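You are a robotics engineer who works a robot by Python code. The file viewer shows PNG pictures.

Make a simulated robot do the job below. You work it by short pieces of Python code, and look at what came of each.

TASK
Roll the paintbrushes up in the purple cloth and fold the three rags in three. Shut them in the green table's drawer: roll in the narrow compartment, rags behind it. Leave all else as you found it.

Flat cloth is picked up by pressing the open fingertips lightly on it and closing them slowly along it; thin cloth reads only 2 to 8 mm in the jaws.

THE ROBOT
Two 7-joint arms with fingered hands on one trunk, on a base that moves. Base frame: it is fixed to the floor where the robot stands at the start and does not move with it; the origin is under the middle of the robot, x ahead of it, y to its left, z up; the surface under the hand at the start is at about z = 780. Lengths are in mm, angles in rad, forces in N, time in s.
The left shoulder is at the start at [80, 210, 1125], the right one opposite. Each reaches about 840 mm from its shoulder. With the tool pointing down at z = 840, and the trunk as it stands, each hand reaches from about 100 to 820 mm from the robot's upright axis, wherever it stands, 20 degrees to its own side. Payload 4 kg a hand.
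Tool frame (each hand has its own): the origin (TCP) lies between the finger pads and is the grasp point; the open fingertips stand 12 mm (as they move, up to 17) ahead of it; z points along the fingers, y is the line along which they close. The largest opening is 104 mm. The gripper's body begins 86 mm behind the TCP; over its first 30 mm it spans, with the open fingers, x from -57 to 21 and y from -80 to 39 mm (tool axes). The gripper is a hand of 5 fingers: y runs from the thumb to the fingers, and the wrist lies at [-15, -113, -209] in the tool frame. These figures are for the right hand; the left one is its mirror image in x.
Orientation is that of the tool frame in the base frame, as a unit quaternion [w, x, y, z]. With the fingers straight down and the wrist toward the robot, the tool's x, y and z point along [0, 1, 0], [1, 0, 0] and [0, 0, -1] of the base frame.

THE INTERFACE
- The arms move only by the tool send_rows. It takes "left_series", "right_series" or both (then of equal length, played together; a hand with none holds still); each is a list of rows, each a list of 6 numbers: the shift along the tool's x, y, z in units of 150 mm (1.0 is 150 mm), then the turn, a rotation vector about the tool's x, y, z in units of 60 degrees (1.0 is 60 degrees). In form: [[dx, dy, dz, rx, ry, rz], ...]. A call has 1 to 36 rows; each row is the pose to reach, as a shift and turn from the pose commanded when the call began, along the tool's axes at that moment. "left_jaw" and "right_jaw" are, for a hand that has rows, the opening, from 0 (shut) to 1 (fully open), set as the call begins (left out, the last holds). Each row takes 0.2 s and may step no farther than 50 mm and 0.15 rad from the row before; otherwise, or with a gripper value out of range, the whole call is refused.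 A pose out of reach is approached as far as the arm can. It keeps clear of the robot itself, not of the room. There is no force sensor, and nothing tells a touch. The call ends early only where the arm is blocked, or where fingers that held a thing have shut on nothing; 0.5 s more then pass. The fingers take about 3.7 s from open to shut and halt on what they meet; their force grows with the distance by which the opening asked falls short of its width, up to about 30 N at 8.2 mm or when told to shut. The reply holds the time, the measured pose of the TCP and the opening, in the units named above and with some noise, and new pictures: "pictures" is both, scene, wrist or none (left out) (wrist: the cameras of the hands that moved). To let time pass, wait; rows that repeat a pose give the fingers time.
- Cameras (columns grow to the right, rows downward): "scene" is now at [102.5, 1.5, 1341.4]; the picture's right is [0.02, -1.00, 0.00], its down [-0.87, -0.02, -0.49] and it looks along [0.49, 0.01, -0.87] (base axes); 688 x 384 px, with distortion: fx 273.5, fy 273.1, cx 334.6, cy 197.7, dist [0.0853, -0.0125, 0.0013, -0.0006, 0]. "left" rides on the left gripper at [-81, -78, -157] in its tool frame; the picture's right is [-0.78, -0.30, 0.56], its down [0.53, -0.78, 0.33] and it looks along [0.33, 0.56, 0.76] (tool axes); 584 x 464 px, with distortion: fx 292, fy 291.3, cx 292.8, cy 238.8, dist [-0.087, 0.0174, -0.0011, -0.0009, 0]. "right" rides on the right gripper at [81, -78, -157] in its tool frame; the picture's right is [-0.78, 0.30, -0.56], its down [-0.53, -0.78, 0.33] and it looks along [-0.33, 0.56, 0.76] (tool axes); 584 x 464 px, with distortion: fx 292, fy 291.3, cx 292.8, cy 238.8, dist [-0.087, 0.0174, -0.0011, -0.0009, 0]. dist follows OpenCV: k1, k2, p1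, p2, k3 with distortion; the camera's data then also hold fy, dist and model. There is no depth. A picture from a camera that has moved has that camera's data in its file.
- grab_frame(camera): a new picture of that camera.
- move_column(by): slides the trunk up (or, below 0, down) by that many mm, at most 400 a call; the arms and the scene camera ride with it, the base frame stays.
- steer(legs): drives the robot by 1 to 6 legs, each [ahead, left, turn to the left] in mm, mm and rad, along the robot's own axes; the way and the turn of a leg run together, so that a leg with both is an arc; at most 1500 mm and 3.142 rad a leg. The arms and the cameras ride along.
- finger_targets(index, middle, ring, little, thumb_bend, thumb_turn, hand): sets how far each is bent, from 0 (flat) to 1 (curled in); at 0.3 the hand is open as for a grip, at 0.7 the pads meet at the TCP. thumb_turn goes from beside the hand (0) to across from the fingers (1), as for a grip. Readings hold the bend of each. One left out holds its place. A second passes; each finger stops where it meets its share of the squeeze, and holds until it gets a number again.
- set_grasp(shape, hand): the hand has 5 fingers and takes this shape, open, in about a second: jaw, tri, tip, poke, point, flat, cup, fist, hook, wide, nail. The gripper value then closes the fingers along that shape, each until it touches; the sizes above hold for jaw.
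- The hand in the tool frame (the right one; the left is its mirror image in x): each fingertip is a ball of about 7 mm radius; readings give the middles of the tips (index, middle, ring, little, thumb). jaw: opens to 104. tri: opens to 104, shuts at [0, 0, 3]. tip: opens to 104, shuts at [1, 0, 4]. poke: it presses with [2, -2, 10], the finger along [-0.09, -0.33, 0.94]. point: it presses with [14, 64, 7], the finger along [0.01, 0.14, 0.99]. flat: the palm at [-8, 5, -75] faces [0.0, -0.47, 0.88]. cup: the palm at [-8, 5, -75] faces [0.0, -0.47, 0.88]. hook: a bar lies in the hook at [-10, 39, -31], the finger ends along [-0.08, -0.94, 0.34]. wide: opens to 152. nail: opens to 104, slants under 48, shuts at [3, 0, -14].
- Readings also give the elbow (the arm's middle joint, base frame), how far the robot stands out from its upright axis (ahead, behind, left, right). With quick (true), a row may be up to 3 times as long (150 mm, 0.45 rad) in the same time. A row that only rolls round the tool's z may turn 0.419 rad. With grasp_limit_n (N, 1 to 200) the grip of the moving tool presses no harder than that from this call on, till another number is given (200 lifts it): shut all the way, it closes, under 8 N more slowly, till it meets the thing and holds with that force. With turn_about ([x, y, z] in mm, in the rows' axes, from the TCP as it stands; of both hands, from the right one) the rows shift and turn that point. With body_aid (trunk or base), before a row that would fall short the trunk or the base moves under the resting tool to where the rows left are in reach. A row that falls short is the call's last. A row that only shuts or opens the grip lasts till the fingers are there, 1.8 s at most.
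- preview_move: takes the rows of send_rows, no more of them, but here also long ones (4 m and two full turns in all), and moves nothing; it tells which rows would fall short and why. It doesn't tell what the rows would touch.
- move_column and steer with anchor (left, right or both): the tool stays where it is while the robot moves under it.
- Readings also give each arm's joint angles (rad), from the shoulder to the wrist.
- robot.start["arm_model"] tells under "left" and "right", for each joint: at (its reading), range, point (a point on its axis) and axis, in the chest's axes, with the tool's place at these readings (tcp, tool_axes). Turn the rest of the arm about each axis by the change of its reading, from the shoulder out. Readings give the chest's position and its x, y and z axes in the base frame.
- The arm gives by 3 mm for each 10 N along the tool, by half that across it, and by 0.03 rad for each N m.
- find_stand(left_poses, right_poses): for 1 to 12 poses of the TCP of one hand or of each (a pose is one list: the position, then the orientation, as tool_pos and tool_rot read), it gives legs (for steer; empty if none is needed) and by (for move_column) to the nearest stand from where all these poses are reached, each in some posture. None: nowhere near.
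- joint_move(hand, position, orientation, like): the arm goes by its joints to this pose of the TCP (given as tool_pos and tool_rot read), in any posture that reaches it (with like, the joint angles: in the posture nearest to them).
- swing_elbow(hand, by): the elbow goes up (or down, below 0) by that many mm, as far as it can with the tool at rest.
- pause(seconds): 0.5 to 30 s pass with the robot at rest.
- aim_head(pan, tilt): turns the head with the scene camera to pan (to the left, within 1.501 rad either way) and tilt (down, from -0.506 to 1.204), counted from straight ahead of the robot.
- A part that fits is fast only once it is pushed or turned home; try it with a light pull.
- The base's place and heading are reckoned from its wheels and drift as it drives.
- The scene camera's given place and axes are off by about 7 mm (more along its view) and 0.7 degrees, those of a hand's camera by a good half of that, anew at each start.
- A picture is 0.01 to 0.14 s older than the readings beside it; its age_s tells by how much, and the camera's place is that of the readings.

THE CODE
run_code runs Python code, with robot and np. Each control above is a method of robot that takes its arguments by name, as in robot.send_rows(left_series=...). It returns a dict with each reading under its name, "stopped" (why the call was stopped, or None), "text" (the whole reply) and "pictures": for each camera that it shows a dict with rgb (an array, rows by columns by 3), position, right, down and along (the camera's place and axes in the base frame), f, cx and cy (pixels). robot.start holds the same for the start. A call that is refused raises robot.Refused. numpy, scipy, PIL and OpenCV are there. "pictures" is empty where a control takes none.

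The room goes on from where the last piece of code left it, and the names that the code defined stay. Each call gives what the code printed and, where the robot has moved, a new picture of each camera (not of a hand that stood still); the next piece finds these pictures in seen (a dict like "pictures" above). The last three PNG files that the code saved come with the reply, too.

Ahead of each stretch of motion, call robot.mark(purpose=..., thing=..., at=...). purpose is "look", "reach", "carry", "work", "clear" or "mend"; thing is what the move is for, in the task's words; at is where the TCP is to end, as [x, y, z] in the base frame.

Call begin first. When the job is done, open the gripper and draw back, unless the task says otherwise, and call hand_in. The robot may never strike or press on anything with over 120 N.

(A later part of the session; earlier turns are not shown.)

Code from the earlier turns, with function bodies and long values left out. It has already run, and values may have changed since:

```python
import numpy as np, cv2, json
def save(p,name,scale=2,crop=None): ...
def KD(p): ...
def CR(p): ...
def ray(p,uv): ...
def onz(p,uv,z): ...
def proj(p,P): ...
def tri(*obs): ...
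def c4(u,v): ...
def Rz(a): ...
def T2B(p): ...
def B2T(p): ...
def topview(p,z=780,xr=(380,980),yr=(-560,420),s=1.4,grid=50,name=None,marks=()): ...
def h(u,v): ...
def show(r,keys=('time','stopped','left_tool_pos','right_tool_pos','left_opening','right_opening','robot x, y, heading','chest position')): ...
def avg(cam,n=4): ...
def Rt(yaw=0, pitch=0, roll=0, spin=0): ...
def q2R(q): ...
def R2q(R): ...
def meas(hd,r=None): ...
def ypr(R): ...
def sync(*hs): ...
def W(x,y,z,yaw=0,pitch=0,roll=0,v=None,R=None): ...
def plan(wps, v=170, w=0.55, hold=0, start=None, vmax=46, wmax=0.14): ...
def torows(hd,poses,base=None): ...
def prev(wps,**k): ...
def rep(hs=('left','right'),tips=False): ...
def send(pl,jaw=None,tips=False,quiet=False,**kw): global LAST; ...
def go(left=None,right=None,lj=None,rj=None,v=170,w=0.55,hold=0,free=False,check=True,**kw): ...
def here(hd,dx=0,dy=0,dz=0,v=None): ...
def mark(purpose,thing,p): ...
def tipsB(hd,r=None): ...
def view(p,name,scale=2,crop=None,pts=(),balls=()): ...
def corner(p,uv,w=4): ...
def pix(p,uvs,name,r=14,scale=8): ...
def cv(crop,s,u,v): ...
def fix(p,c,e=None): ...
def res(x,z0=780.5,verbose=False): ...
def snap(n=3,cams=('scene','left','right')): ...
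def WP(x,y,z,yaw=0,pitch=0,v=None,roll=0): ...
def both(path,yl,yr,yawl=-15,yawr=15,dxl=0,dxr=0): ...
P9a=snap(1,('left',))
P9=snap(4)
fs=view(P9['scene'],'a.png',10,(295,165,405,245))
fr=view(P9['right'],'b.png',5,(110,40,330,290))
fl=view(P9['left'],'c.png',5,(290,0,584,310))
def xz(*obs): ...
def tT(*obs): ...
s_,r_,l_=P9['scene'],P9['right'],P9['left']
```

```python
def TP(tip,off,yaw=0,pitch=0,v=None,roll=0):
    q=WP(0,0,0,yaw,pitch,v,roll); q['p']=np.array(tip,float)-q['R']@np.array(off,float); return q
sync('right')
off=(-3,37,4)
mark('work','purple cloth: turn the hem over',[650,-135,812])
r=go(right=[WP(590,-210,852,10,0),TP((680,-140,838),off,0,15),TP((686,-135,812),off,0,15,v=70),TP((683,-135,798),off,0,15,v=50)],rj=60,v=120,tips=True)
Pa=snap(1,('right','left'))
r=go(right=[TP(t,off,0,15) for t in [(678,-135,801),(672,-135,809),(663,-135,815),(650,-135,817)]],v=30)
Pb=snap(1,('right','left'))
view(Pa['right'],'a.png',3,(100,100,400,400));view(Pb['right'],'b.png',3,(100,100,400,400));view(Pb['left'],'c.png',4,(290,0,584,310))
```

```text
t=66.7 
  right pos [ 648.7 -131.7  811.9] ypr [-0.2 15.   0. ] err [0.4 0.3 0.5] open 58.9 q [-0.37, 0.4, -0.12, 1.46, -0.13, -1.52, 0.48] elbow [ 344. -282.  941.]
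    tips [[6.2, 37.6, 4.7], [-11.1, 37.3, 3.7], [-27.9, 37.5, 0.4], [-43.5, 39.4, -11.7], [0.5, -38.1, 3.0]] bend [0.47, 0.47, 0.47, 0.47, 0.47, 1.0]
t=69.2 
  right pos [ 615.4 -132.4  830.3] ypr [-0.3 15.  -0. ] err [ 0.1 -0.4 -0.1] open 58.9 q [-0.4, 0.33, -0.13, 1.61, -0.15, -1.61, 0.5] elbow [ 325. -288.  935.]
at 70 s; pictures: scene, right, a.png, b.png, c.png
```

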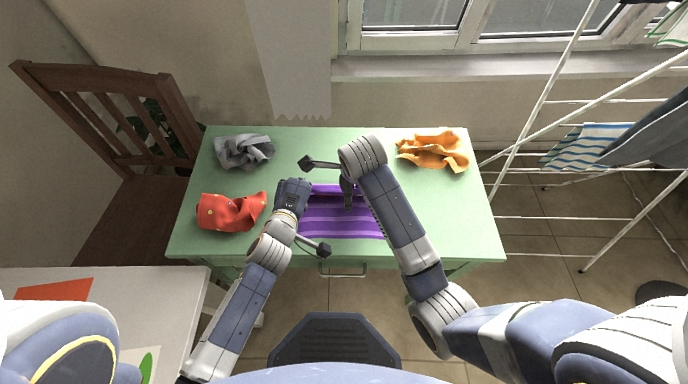

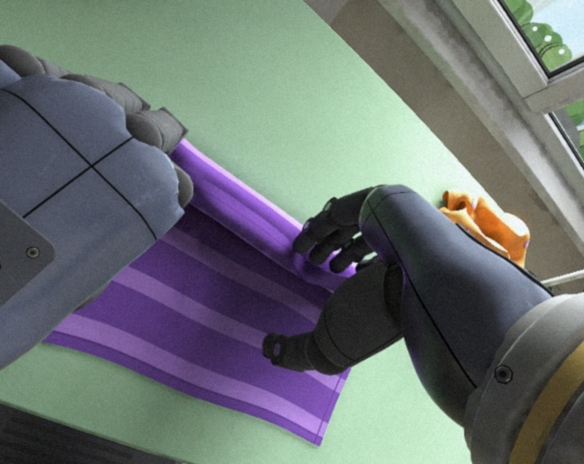

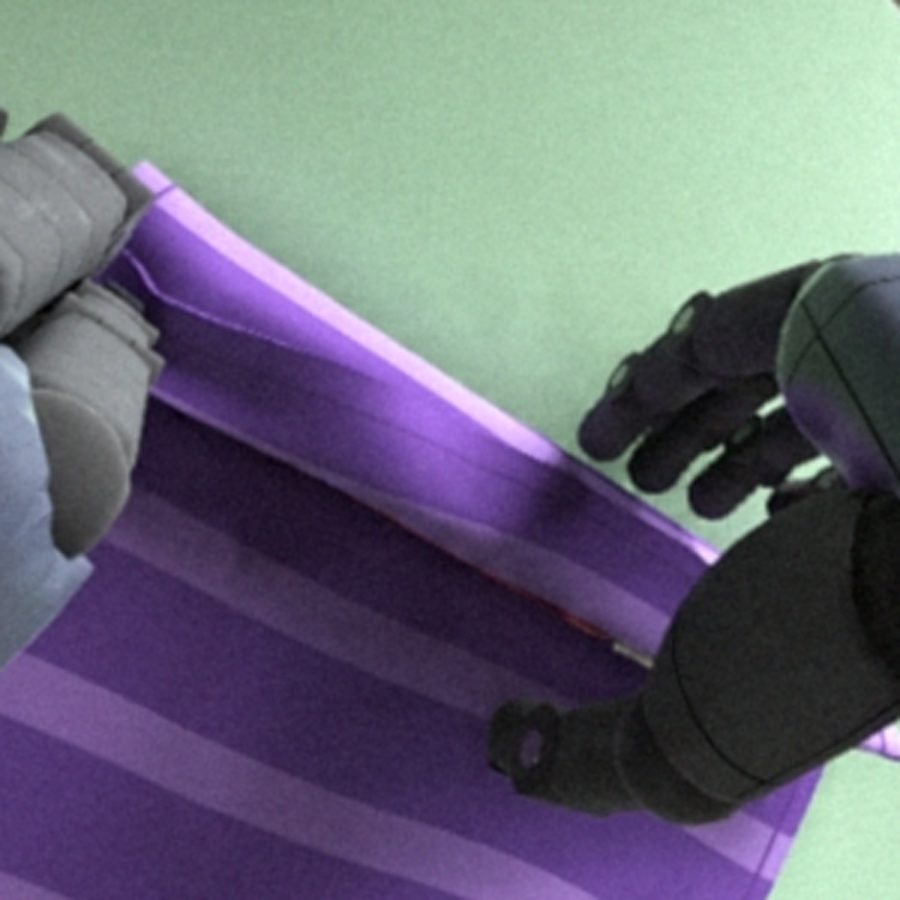

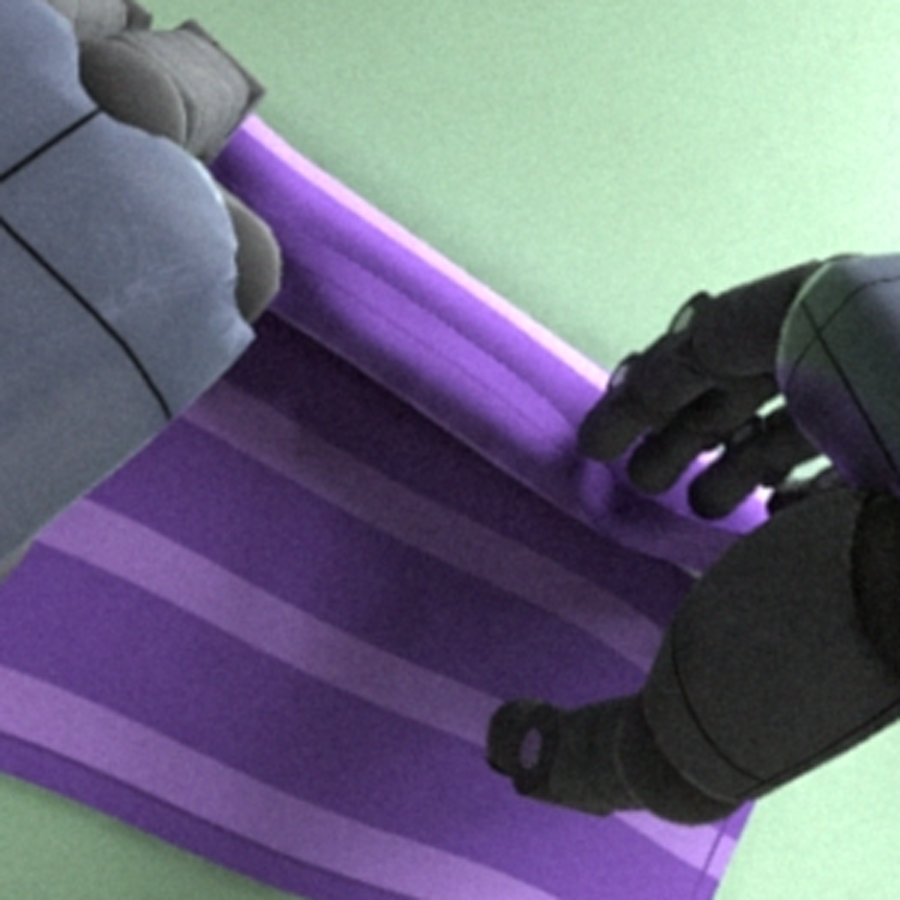

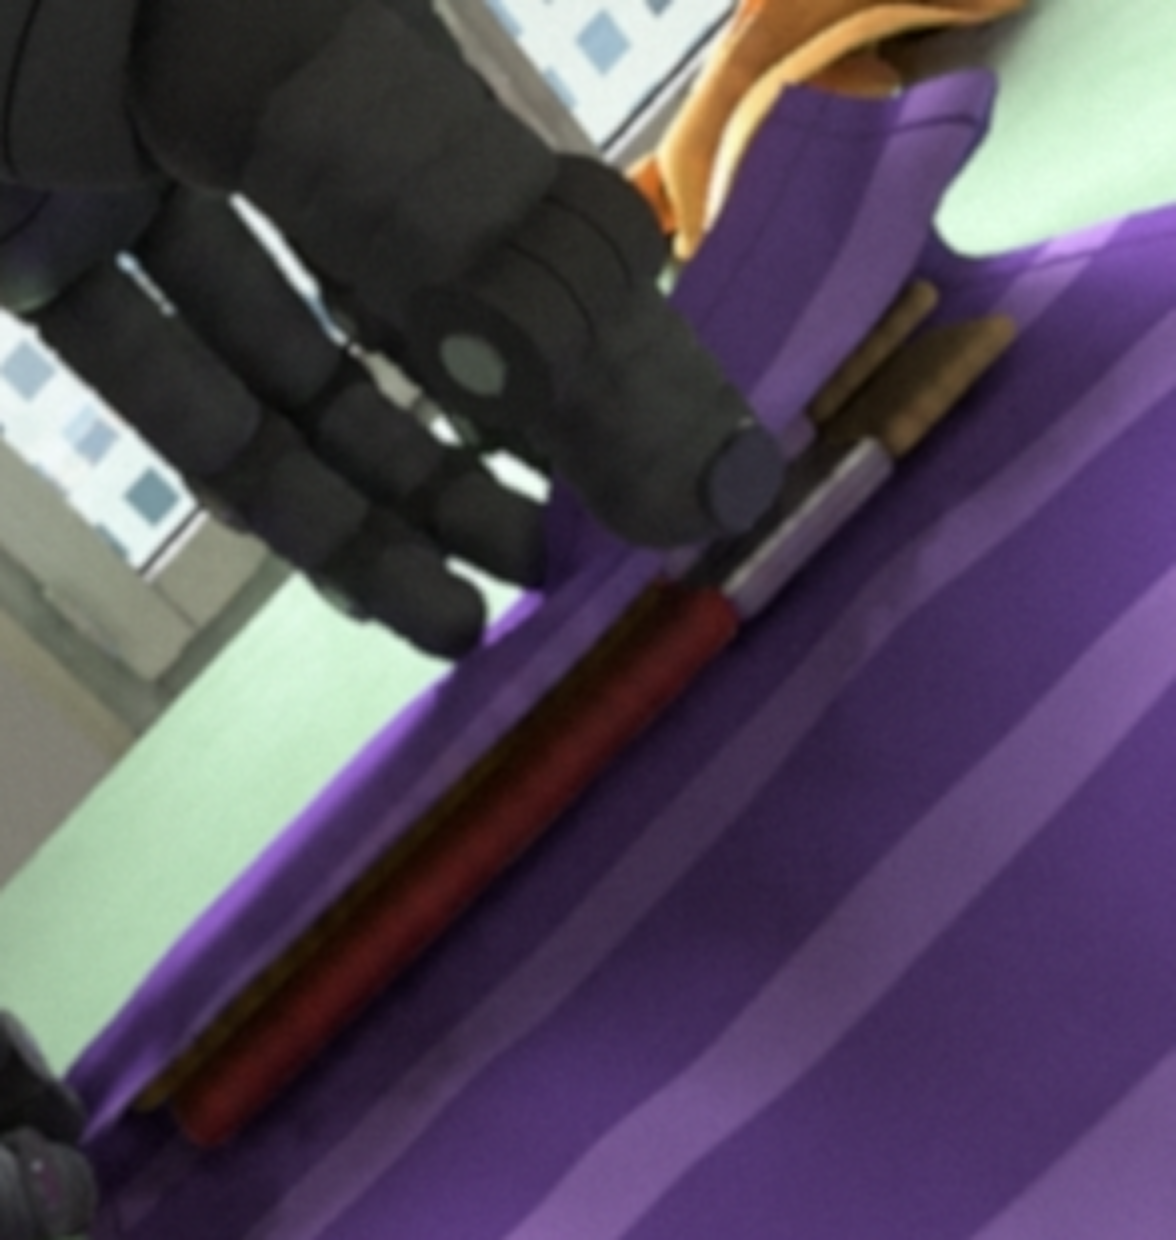

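```python
r=go(right=[TP(t,off,0,15) for t in [(640,-135,816),(629,-135,812),(622,-135,802),(616,-135,793)]],v=30)
Pb=snap(1,('right','left'))
view(Pb['right'],'b.png',3,(100,100,400,400));view(Pb['left'],'c.png',4,(290,0,584,310))
```

```text
t=76.0 
  right pos [ 581.5 -131.8  806.8] ypr [-0.2 15.   0. ] err [0.2 0.2 0.4] open 58.9 q [-0.42, 0.21, -0.15, 1.68, -0.18, -1.56, 0.55] elbow [ 292. -300.  927.]
at 77 s; pictures: scene, right, b.png, c.png
```

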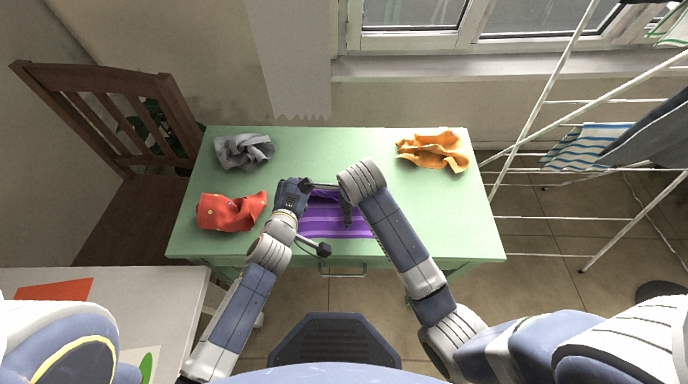

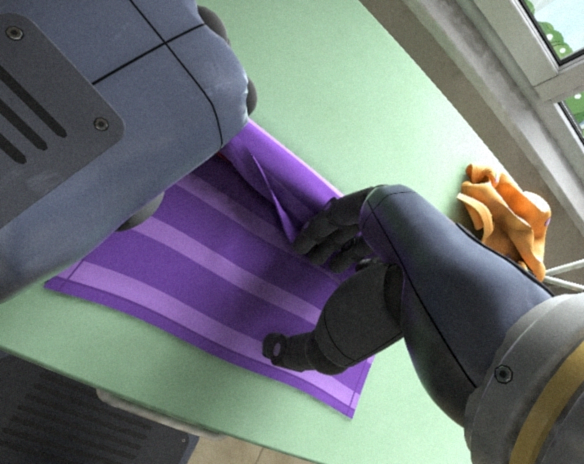

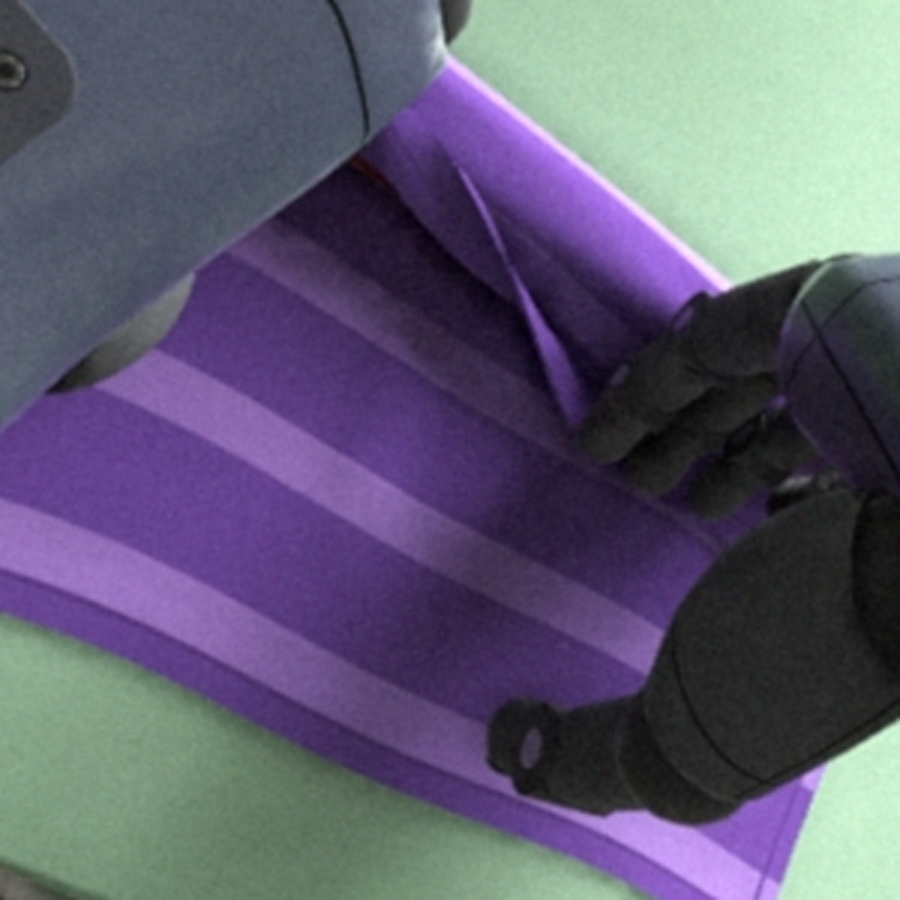

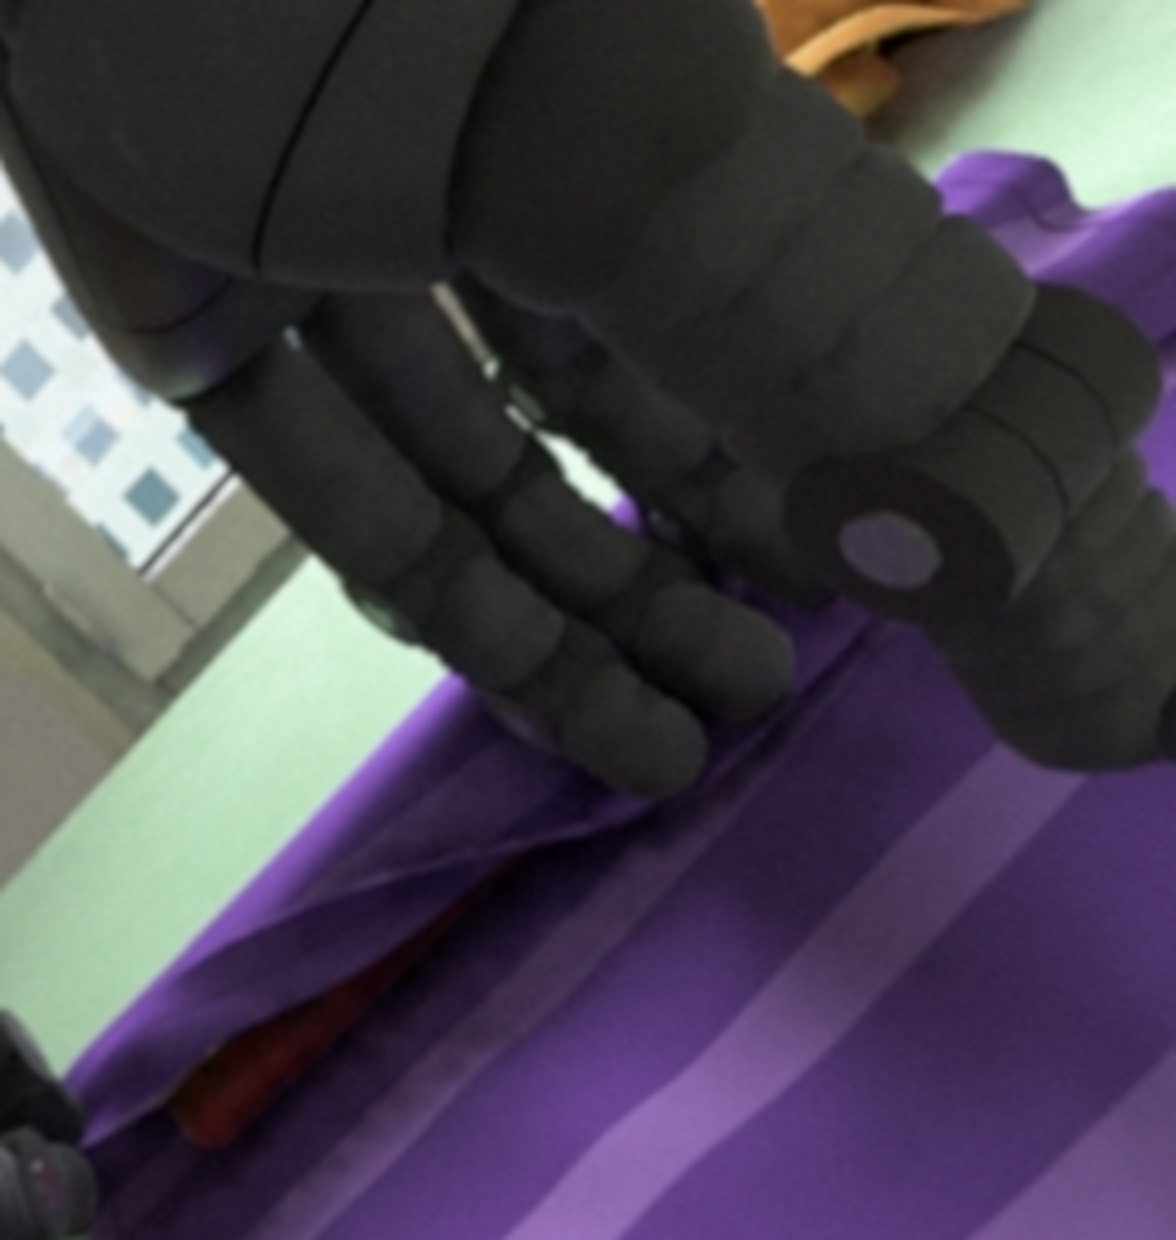

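```python
mark('clear','purple cloth',[575,165,875])
r=go(left=[here('left')],lj=24,hold=1,quiet=True)
r=go(left=[WP(628,15,820,-15,-32,v=70),WP(605,70,865,-20,-15),WP(575,165,878,-25,0)],v=150,free=True)
mark('work','purple cloth: turn the hem over',[587,-20,812])
Pa=snap(1,('right',))
r=go(right=[TP(t,off,0,15) for t in [(621,-120,799),(623,-80,801),(622,-40,799),(618,-22,796)]],v=60)
Pb=snap(1)
view(Pa['right'],'a.png',3,(50,50,400,400));view(Pb['right'],'b.png',3,(100,100,450,450));view(Pb['left'],'c.png',4,(290,0,584,310))
```

```text
t=82.3 
  left pos [575.8 166.2 879.1] ypr [-25.3   0.2  -0.3] err [0.8 1.2 1.1] open 24.7 q [-0.43, 0.17, 1.0, 1.99, 0.4, -1.72, -0.9] elbow [280.  71. 927.]
t=84.7 
  right pos [584.1 -18.6 809.3] ypr [-0.2 15.  -0.1] err [ 0.8  0.4 -0.1] open 58.9 q [-0.63, 0.45, -0.23, 1.39, -0.19, -1.57, 0.83] elbow [ 344. -253.  946.]
at 85 s; pictures: scene, right, left, a.png, b.png, c.png
```

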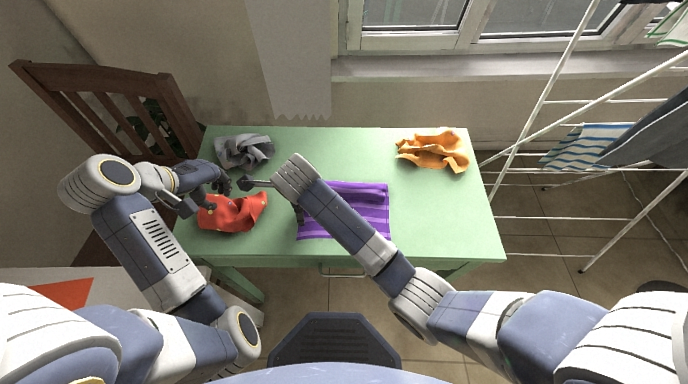

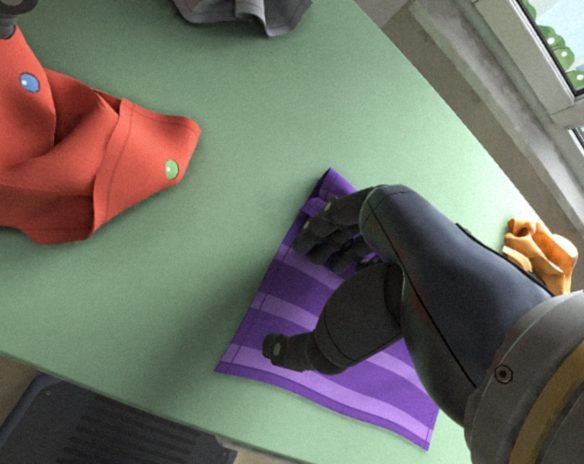

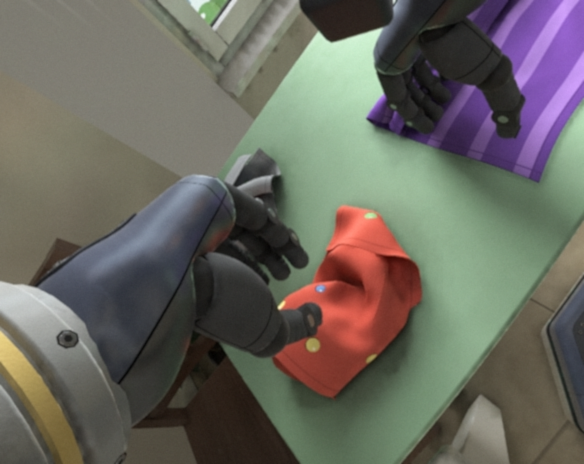

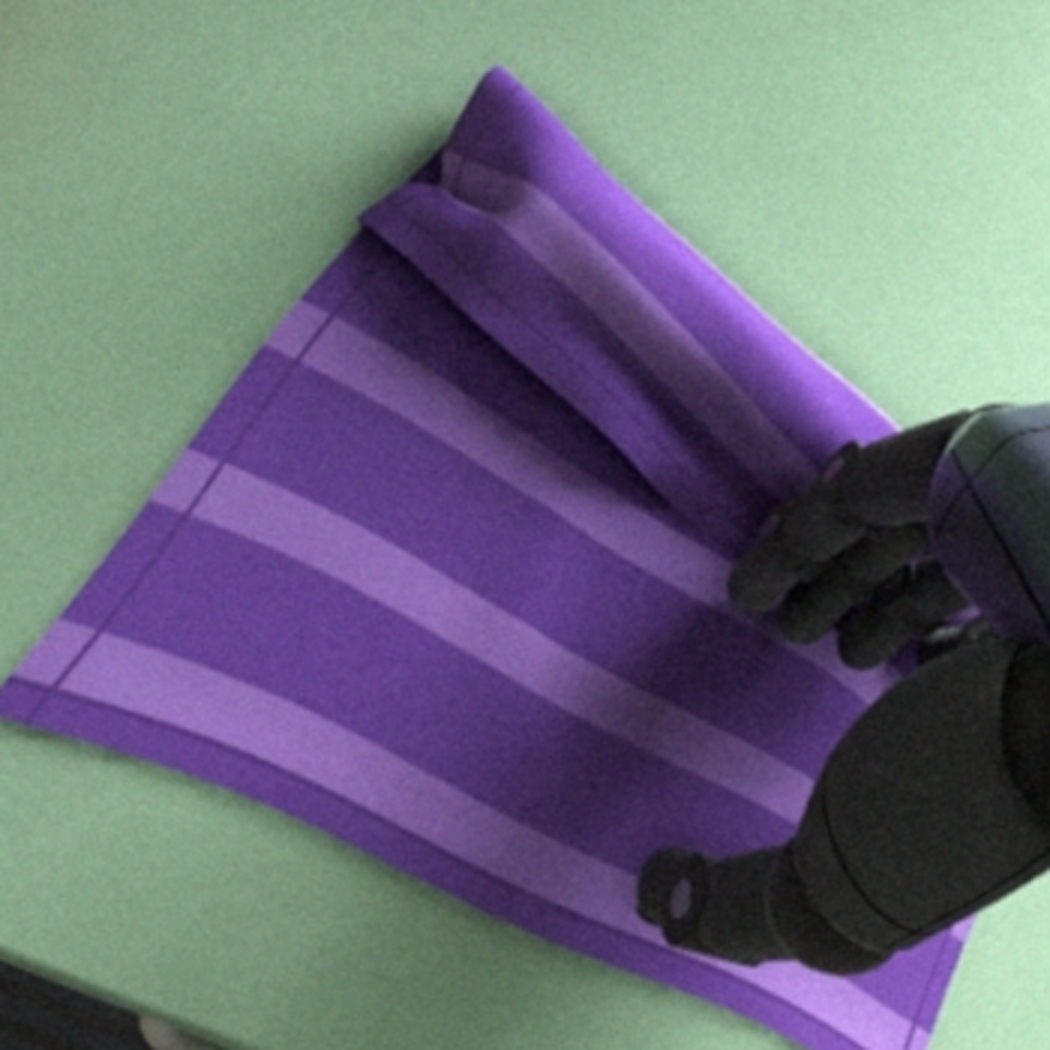

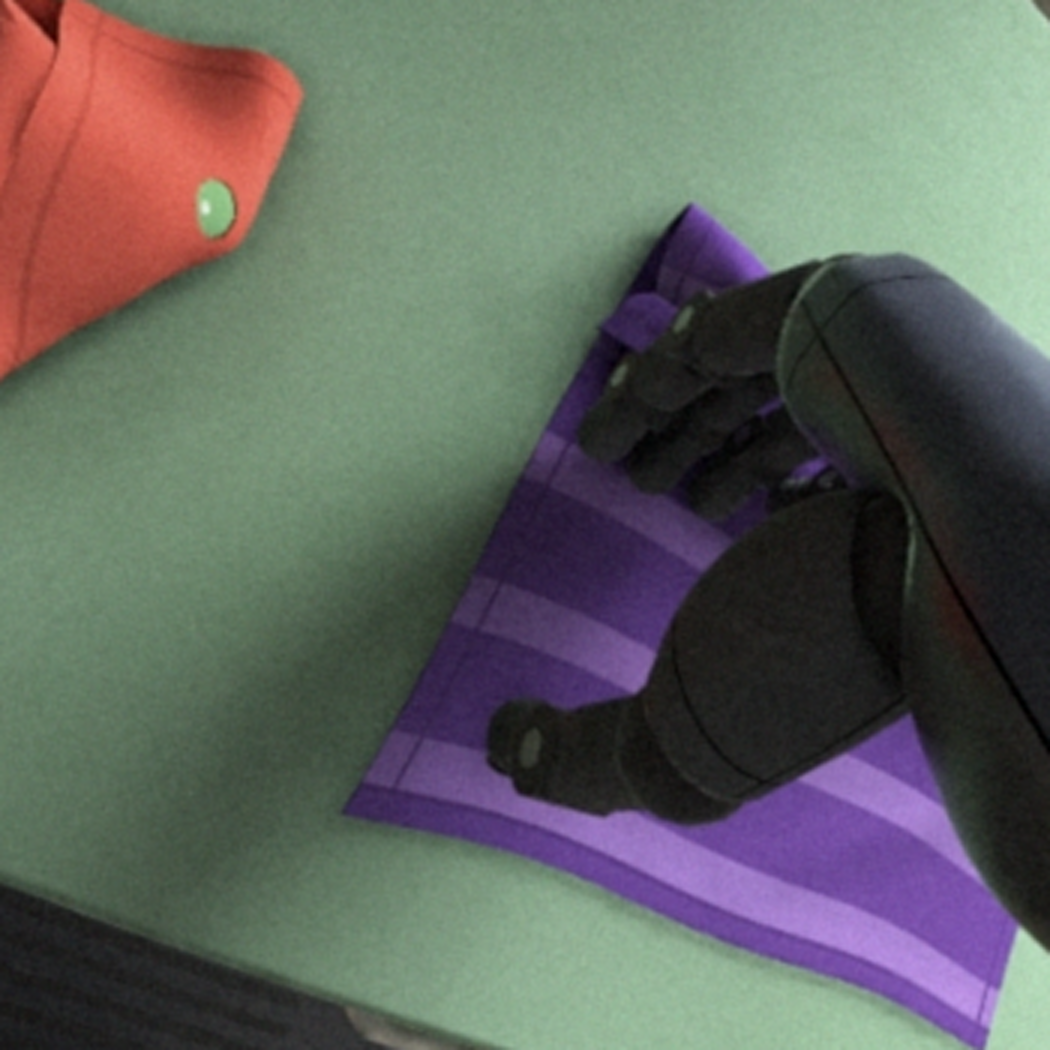

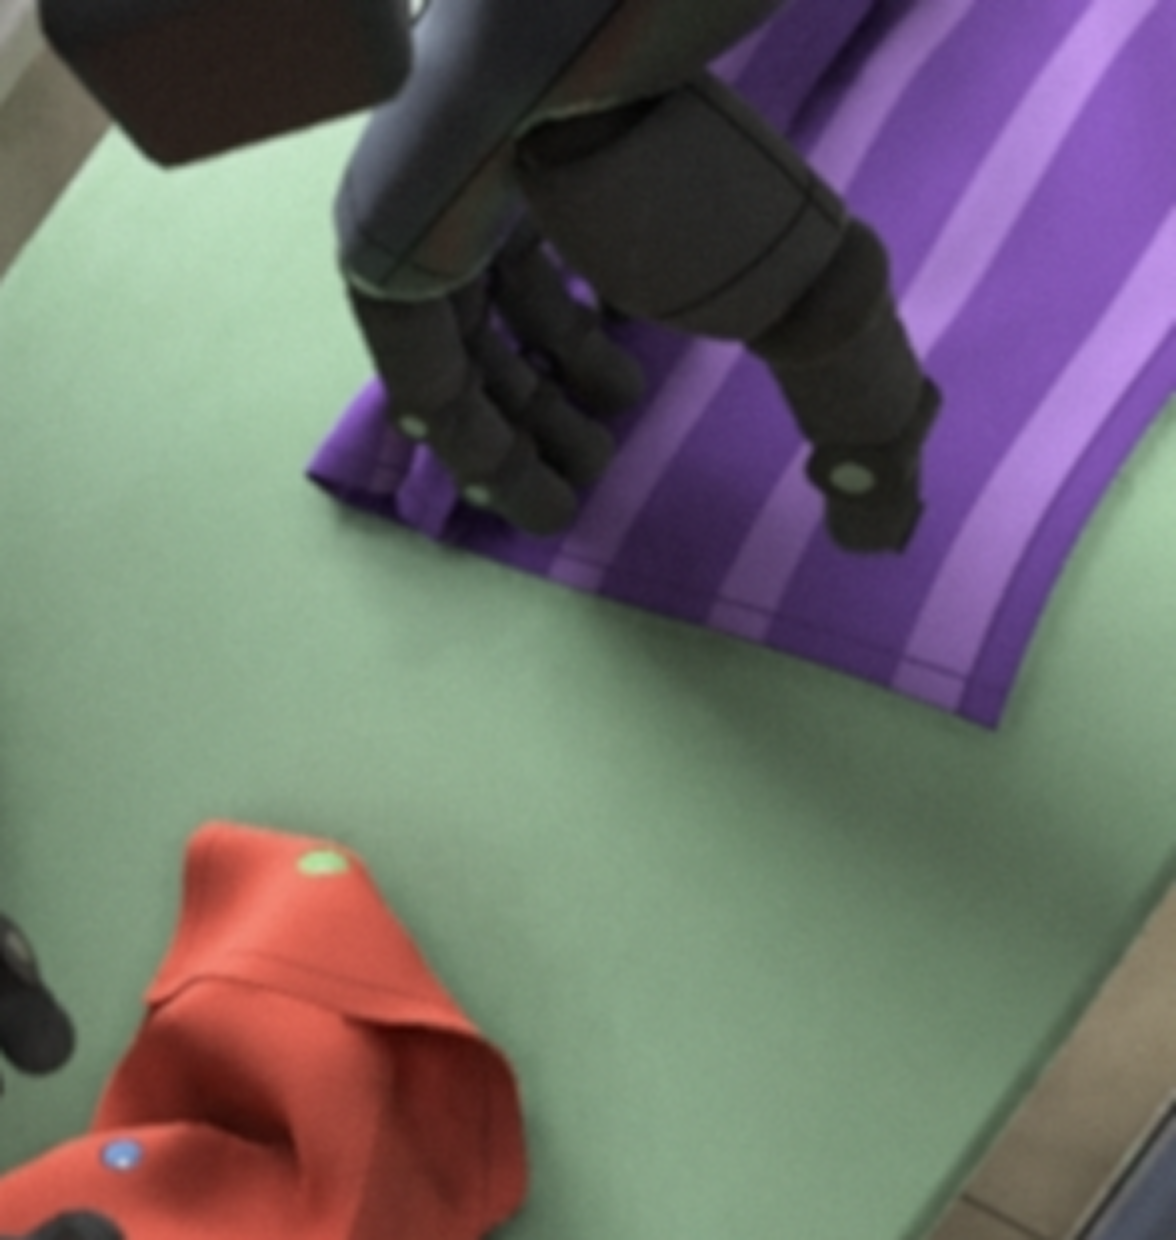

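```python
mark('reach','near edge of the purple cloth',[541,-224,808])
sync('right')
r=go(right=[WP(570,-60,840,3,10),WP(550,-170,845,10,3),WP(542,-222,830,15,0),WP(541,-224,812,15,0,v=70)],left=[WP(570,150,878,-25,0),WP(552,50,865,-19,0),WP(539,-18,832,-15,0),WP(538,-22,812,-15,0,v=70)],lj=20,rj=20,v=160,free=True,tips=True)
Pc=snap(1)
_=topview(Pc['right'],z=782,xr=(480,720),yr=(-300,40),s=3.5,grid=20,name='a.png')
_=topview(Pc['left'],z=782,xr=(480,720),yr=(-300,40),s=3.5,grid=20,name='b.png')
view(Pc['scene'],'c.png',6,(260,130,430,270))
```

```text
t=87.7 
  left pos [538.8 -22.6 811.1] ypr [-15.2  -0.2   0.3] err [ 0.8 -0.6 -0.9] open 20.5 q [-0.85, -0.25, 0.34, 2.02, -0.1, -1.15, 0.29] elbow [182. 169. 939.]
    tips [[-6.3, 16.7, 4.1], [10.7, 17.2, 3.7], [26.4, 16.8, -0.3], [42.8, 20.1, -11.8], [0.6, -18.1, 3.0]] bend [0.63, 0.62, 0.62, 0.62, 0.62, 1.0]
  right pos [ 542. -224.  812.] ypr [15.2  0.2  0.1] err [ 1. -0.  0.] open 18.6 q [-0.27, -0.26, 0.02, 2.04, 0.01, -1.14, -0.01] elbow [ 157. -343.  941.]
    tips [[5.6, 16.9, 3.9], [-10.3, 16.4, 3.9], [-27.8, 16.9, 0.4], [-43.0, 19.2, -12.9], [-0.2, -18.7, 3.1]] bend [0.62, 0.62, 0.62, 0.62, 0.63, 1.0]
at 88 s; pictures: scene, right, left, a.png, b.png, c.png
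```

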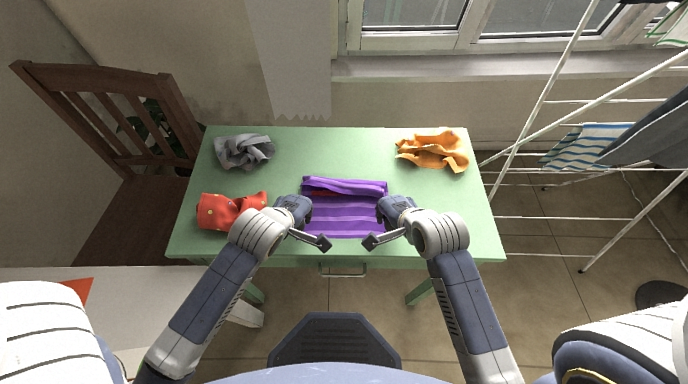

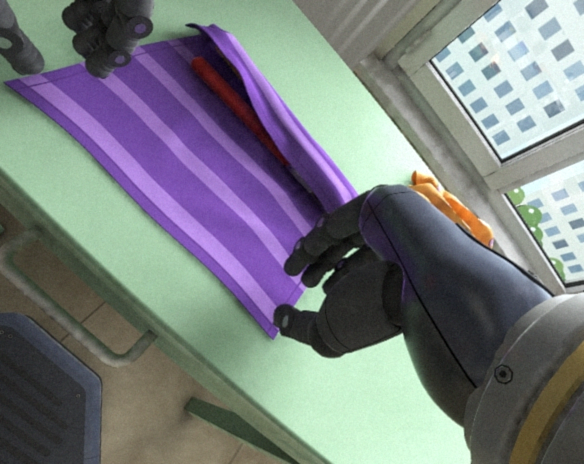

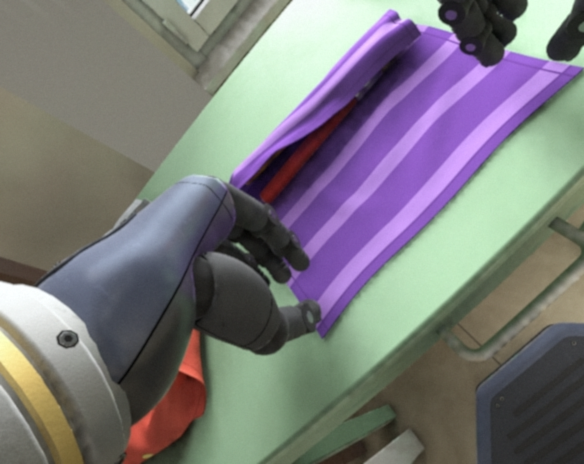

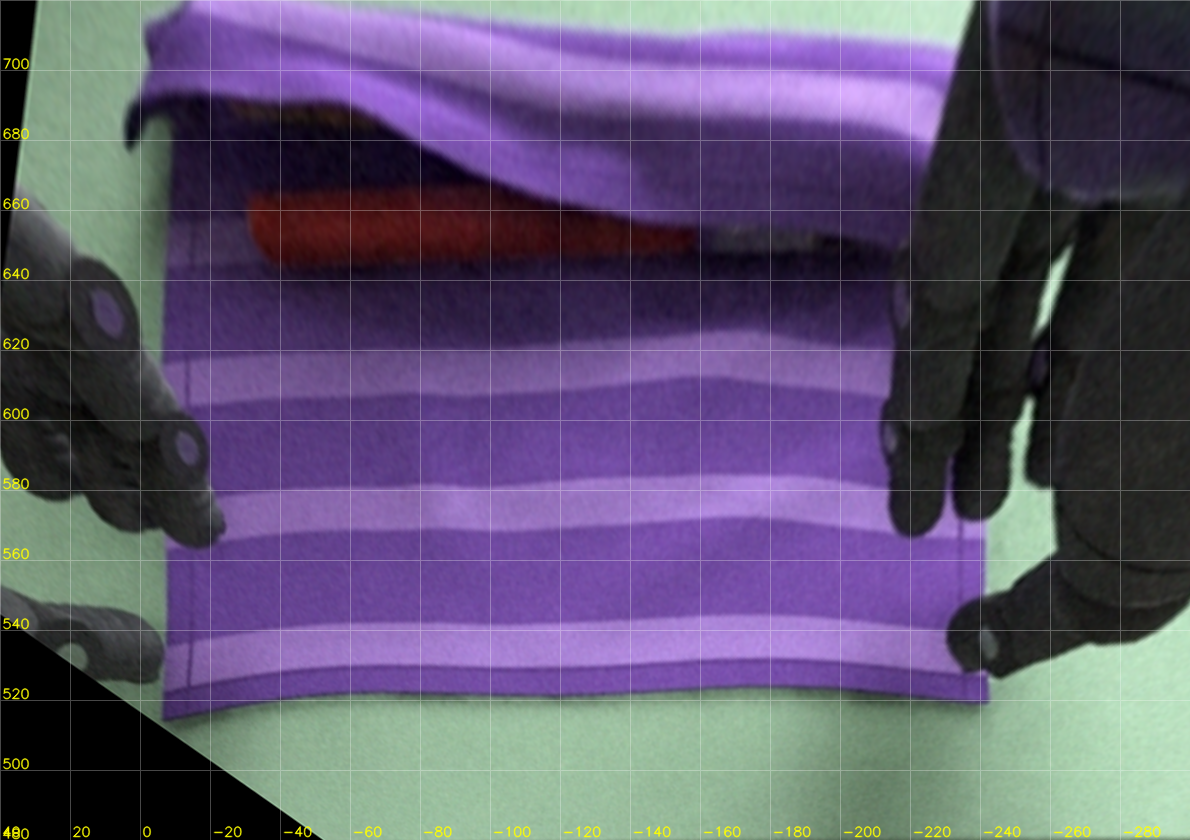

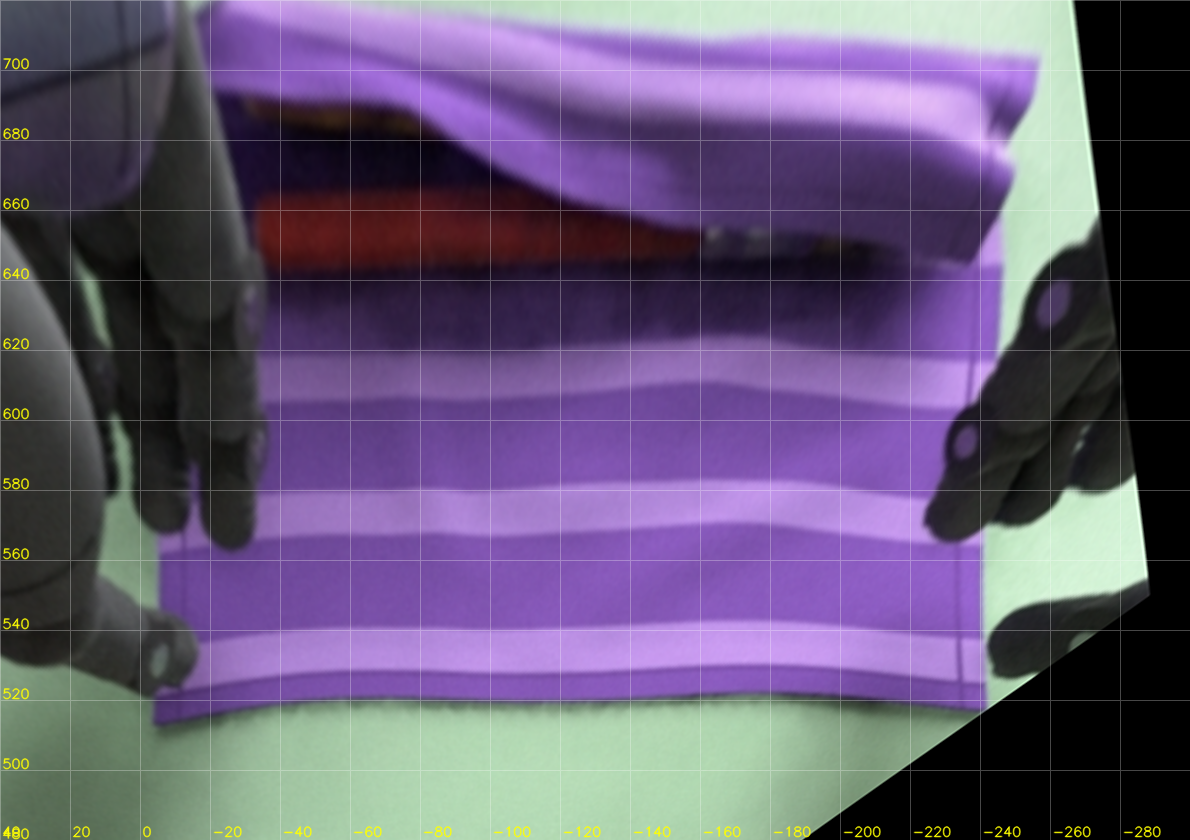

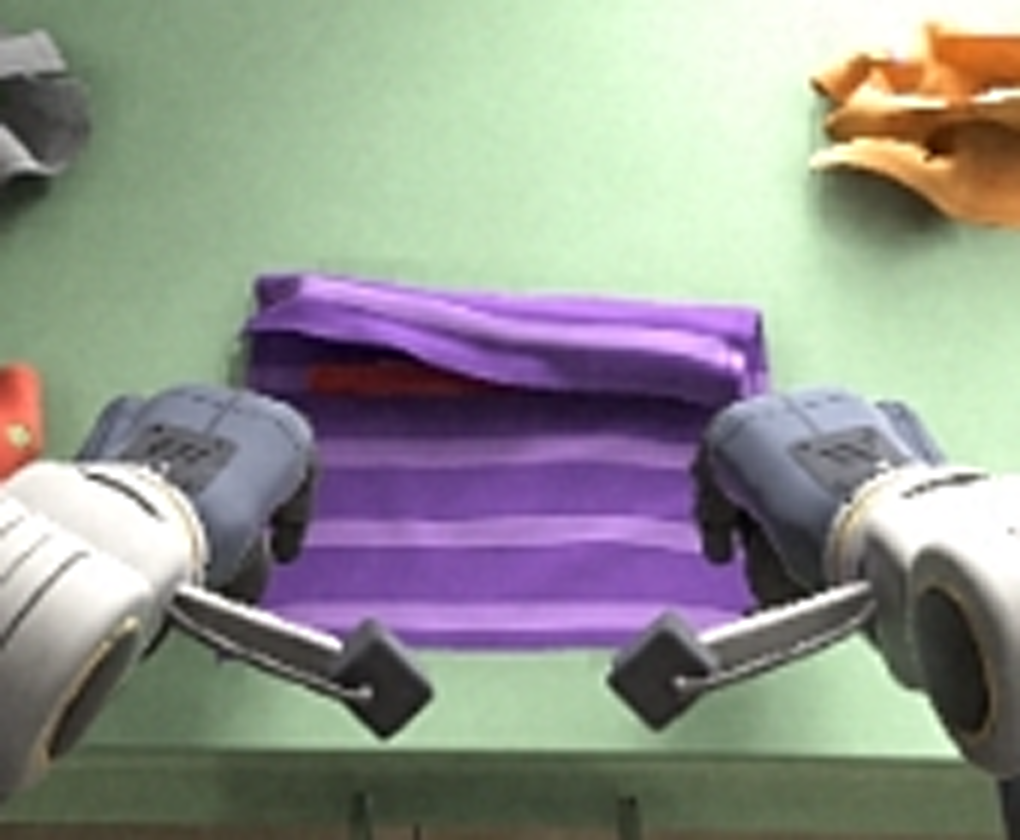

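```python
Pc=snap(2)
fs=view(Pc['scene'],'a.png',10,(290,160,400,220))
fr=view(Pc['right'],'b.png',6,(160,10,380,240))
fl=view(Pc['left'],'c.png',6,(215,0,440,230))
```

```text
at 88 s; pictures: a.png, b.png, c.png
```

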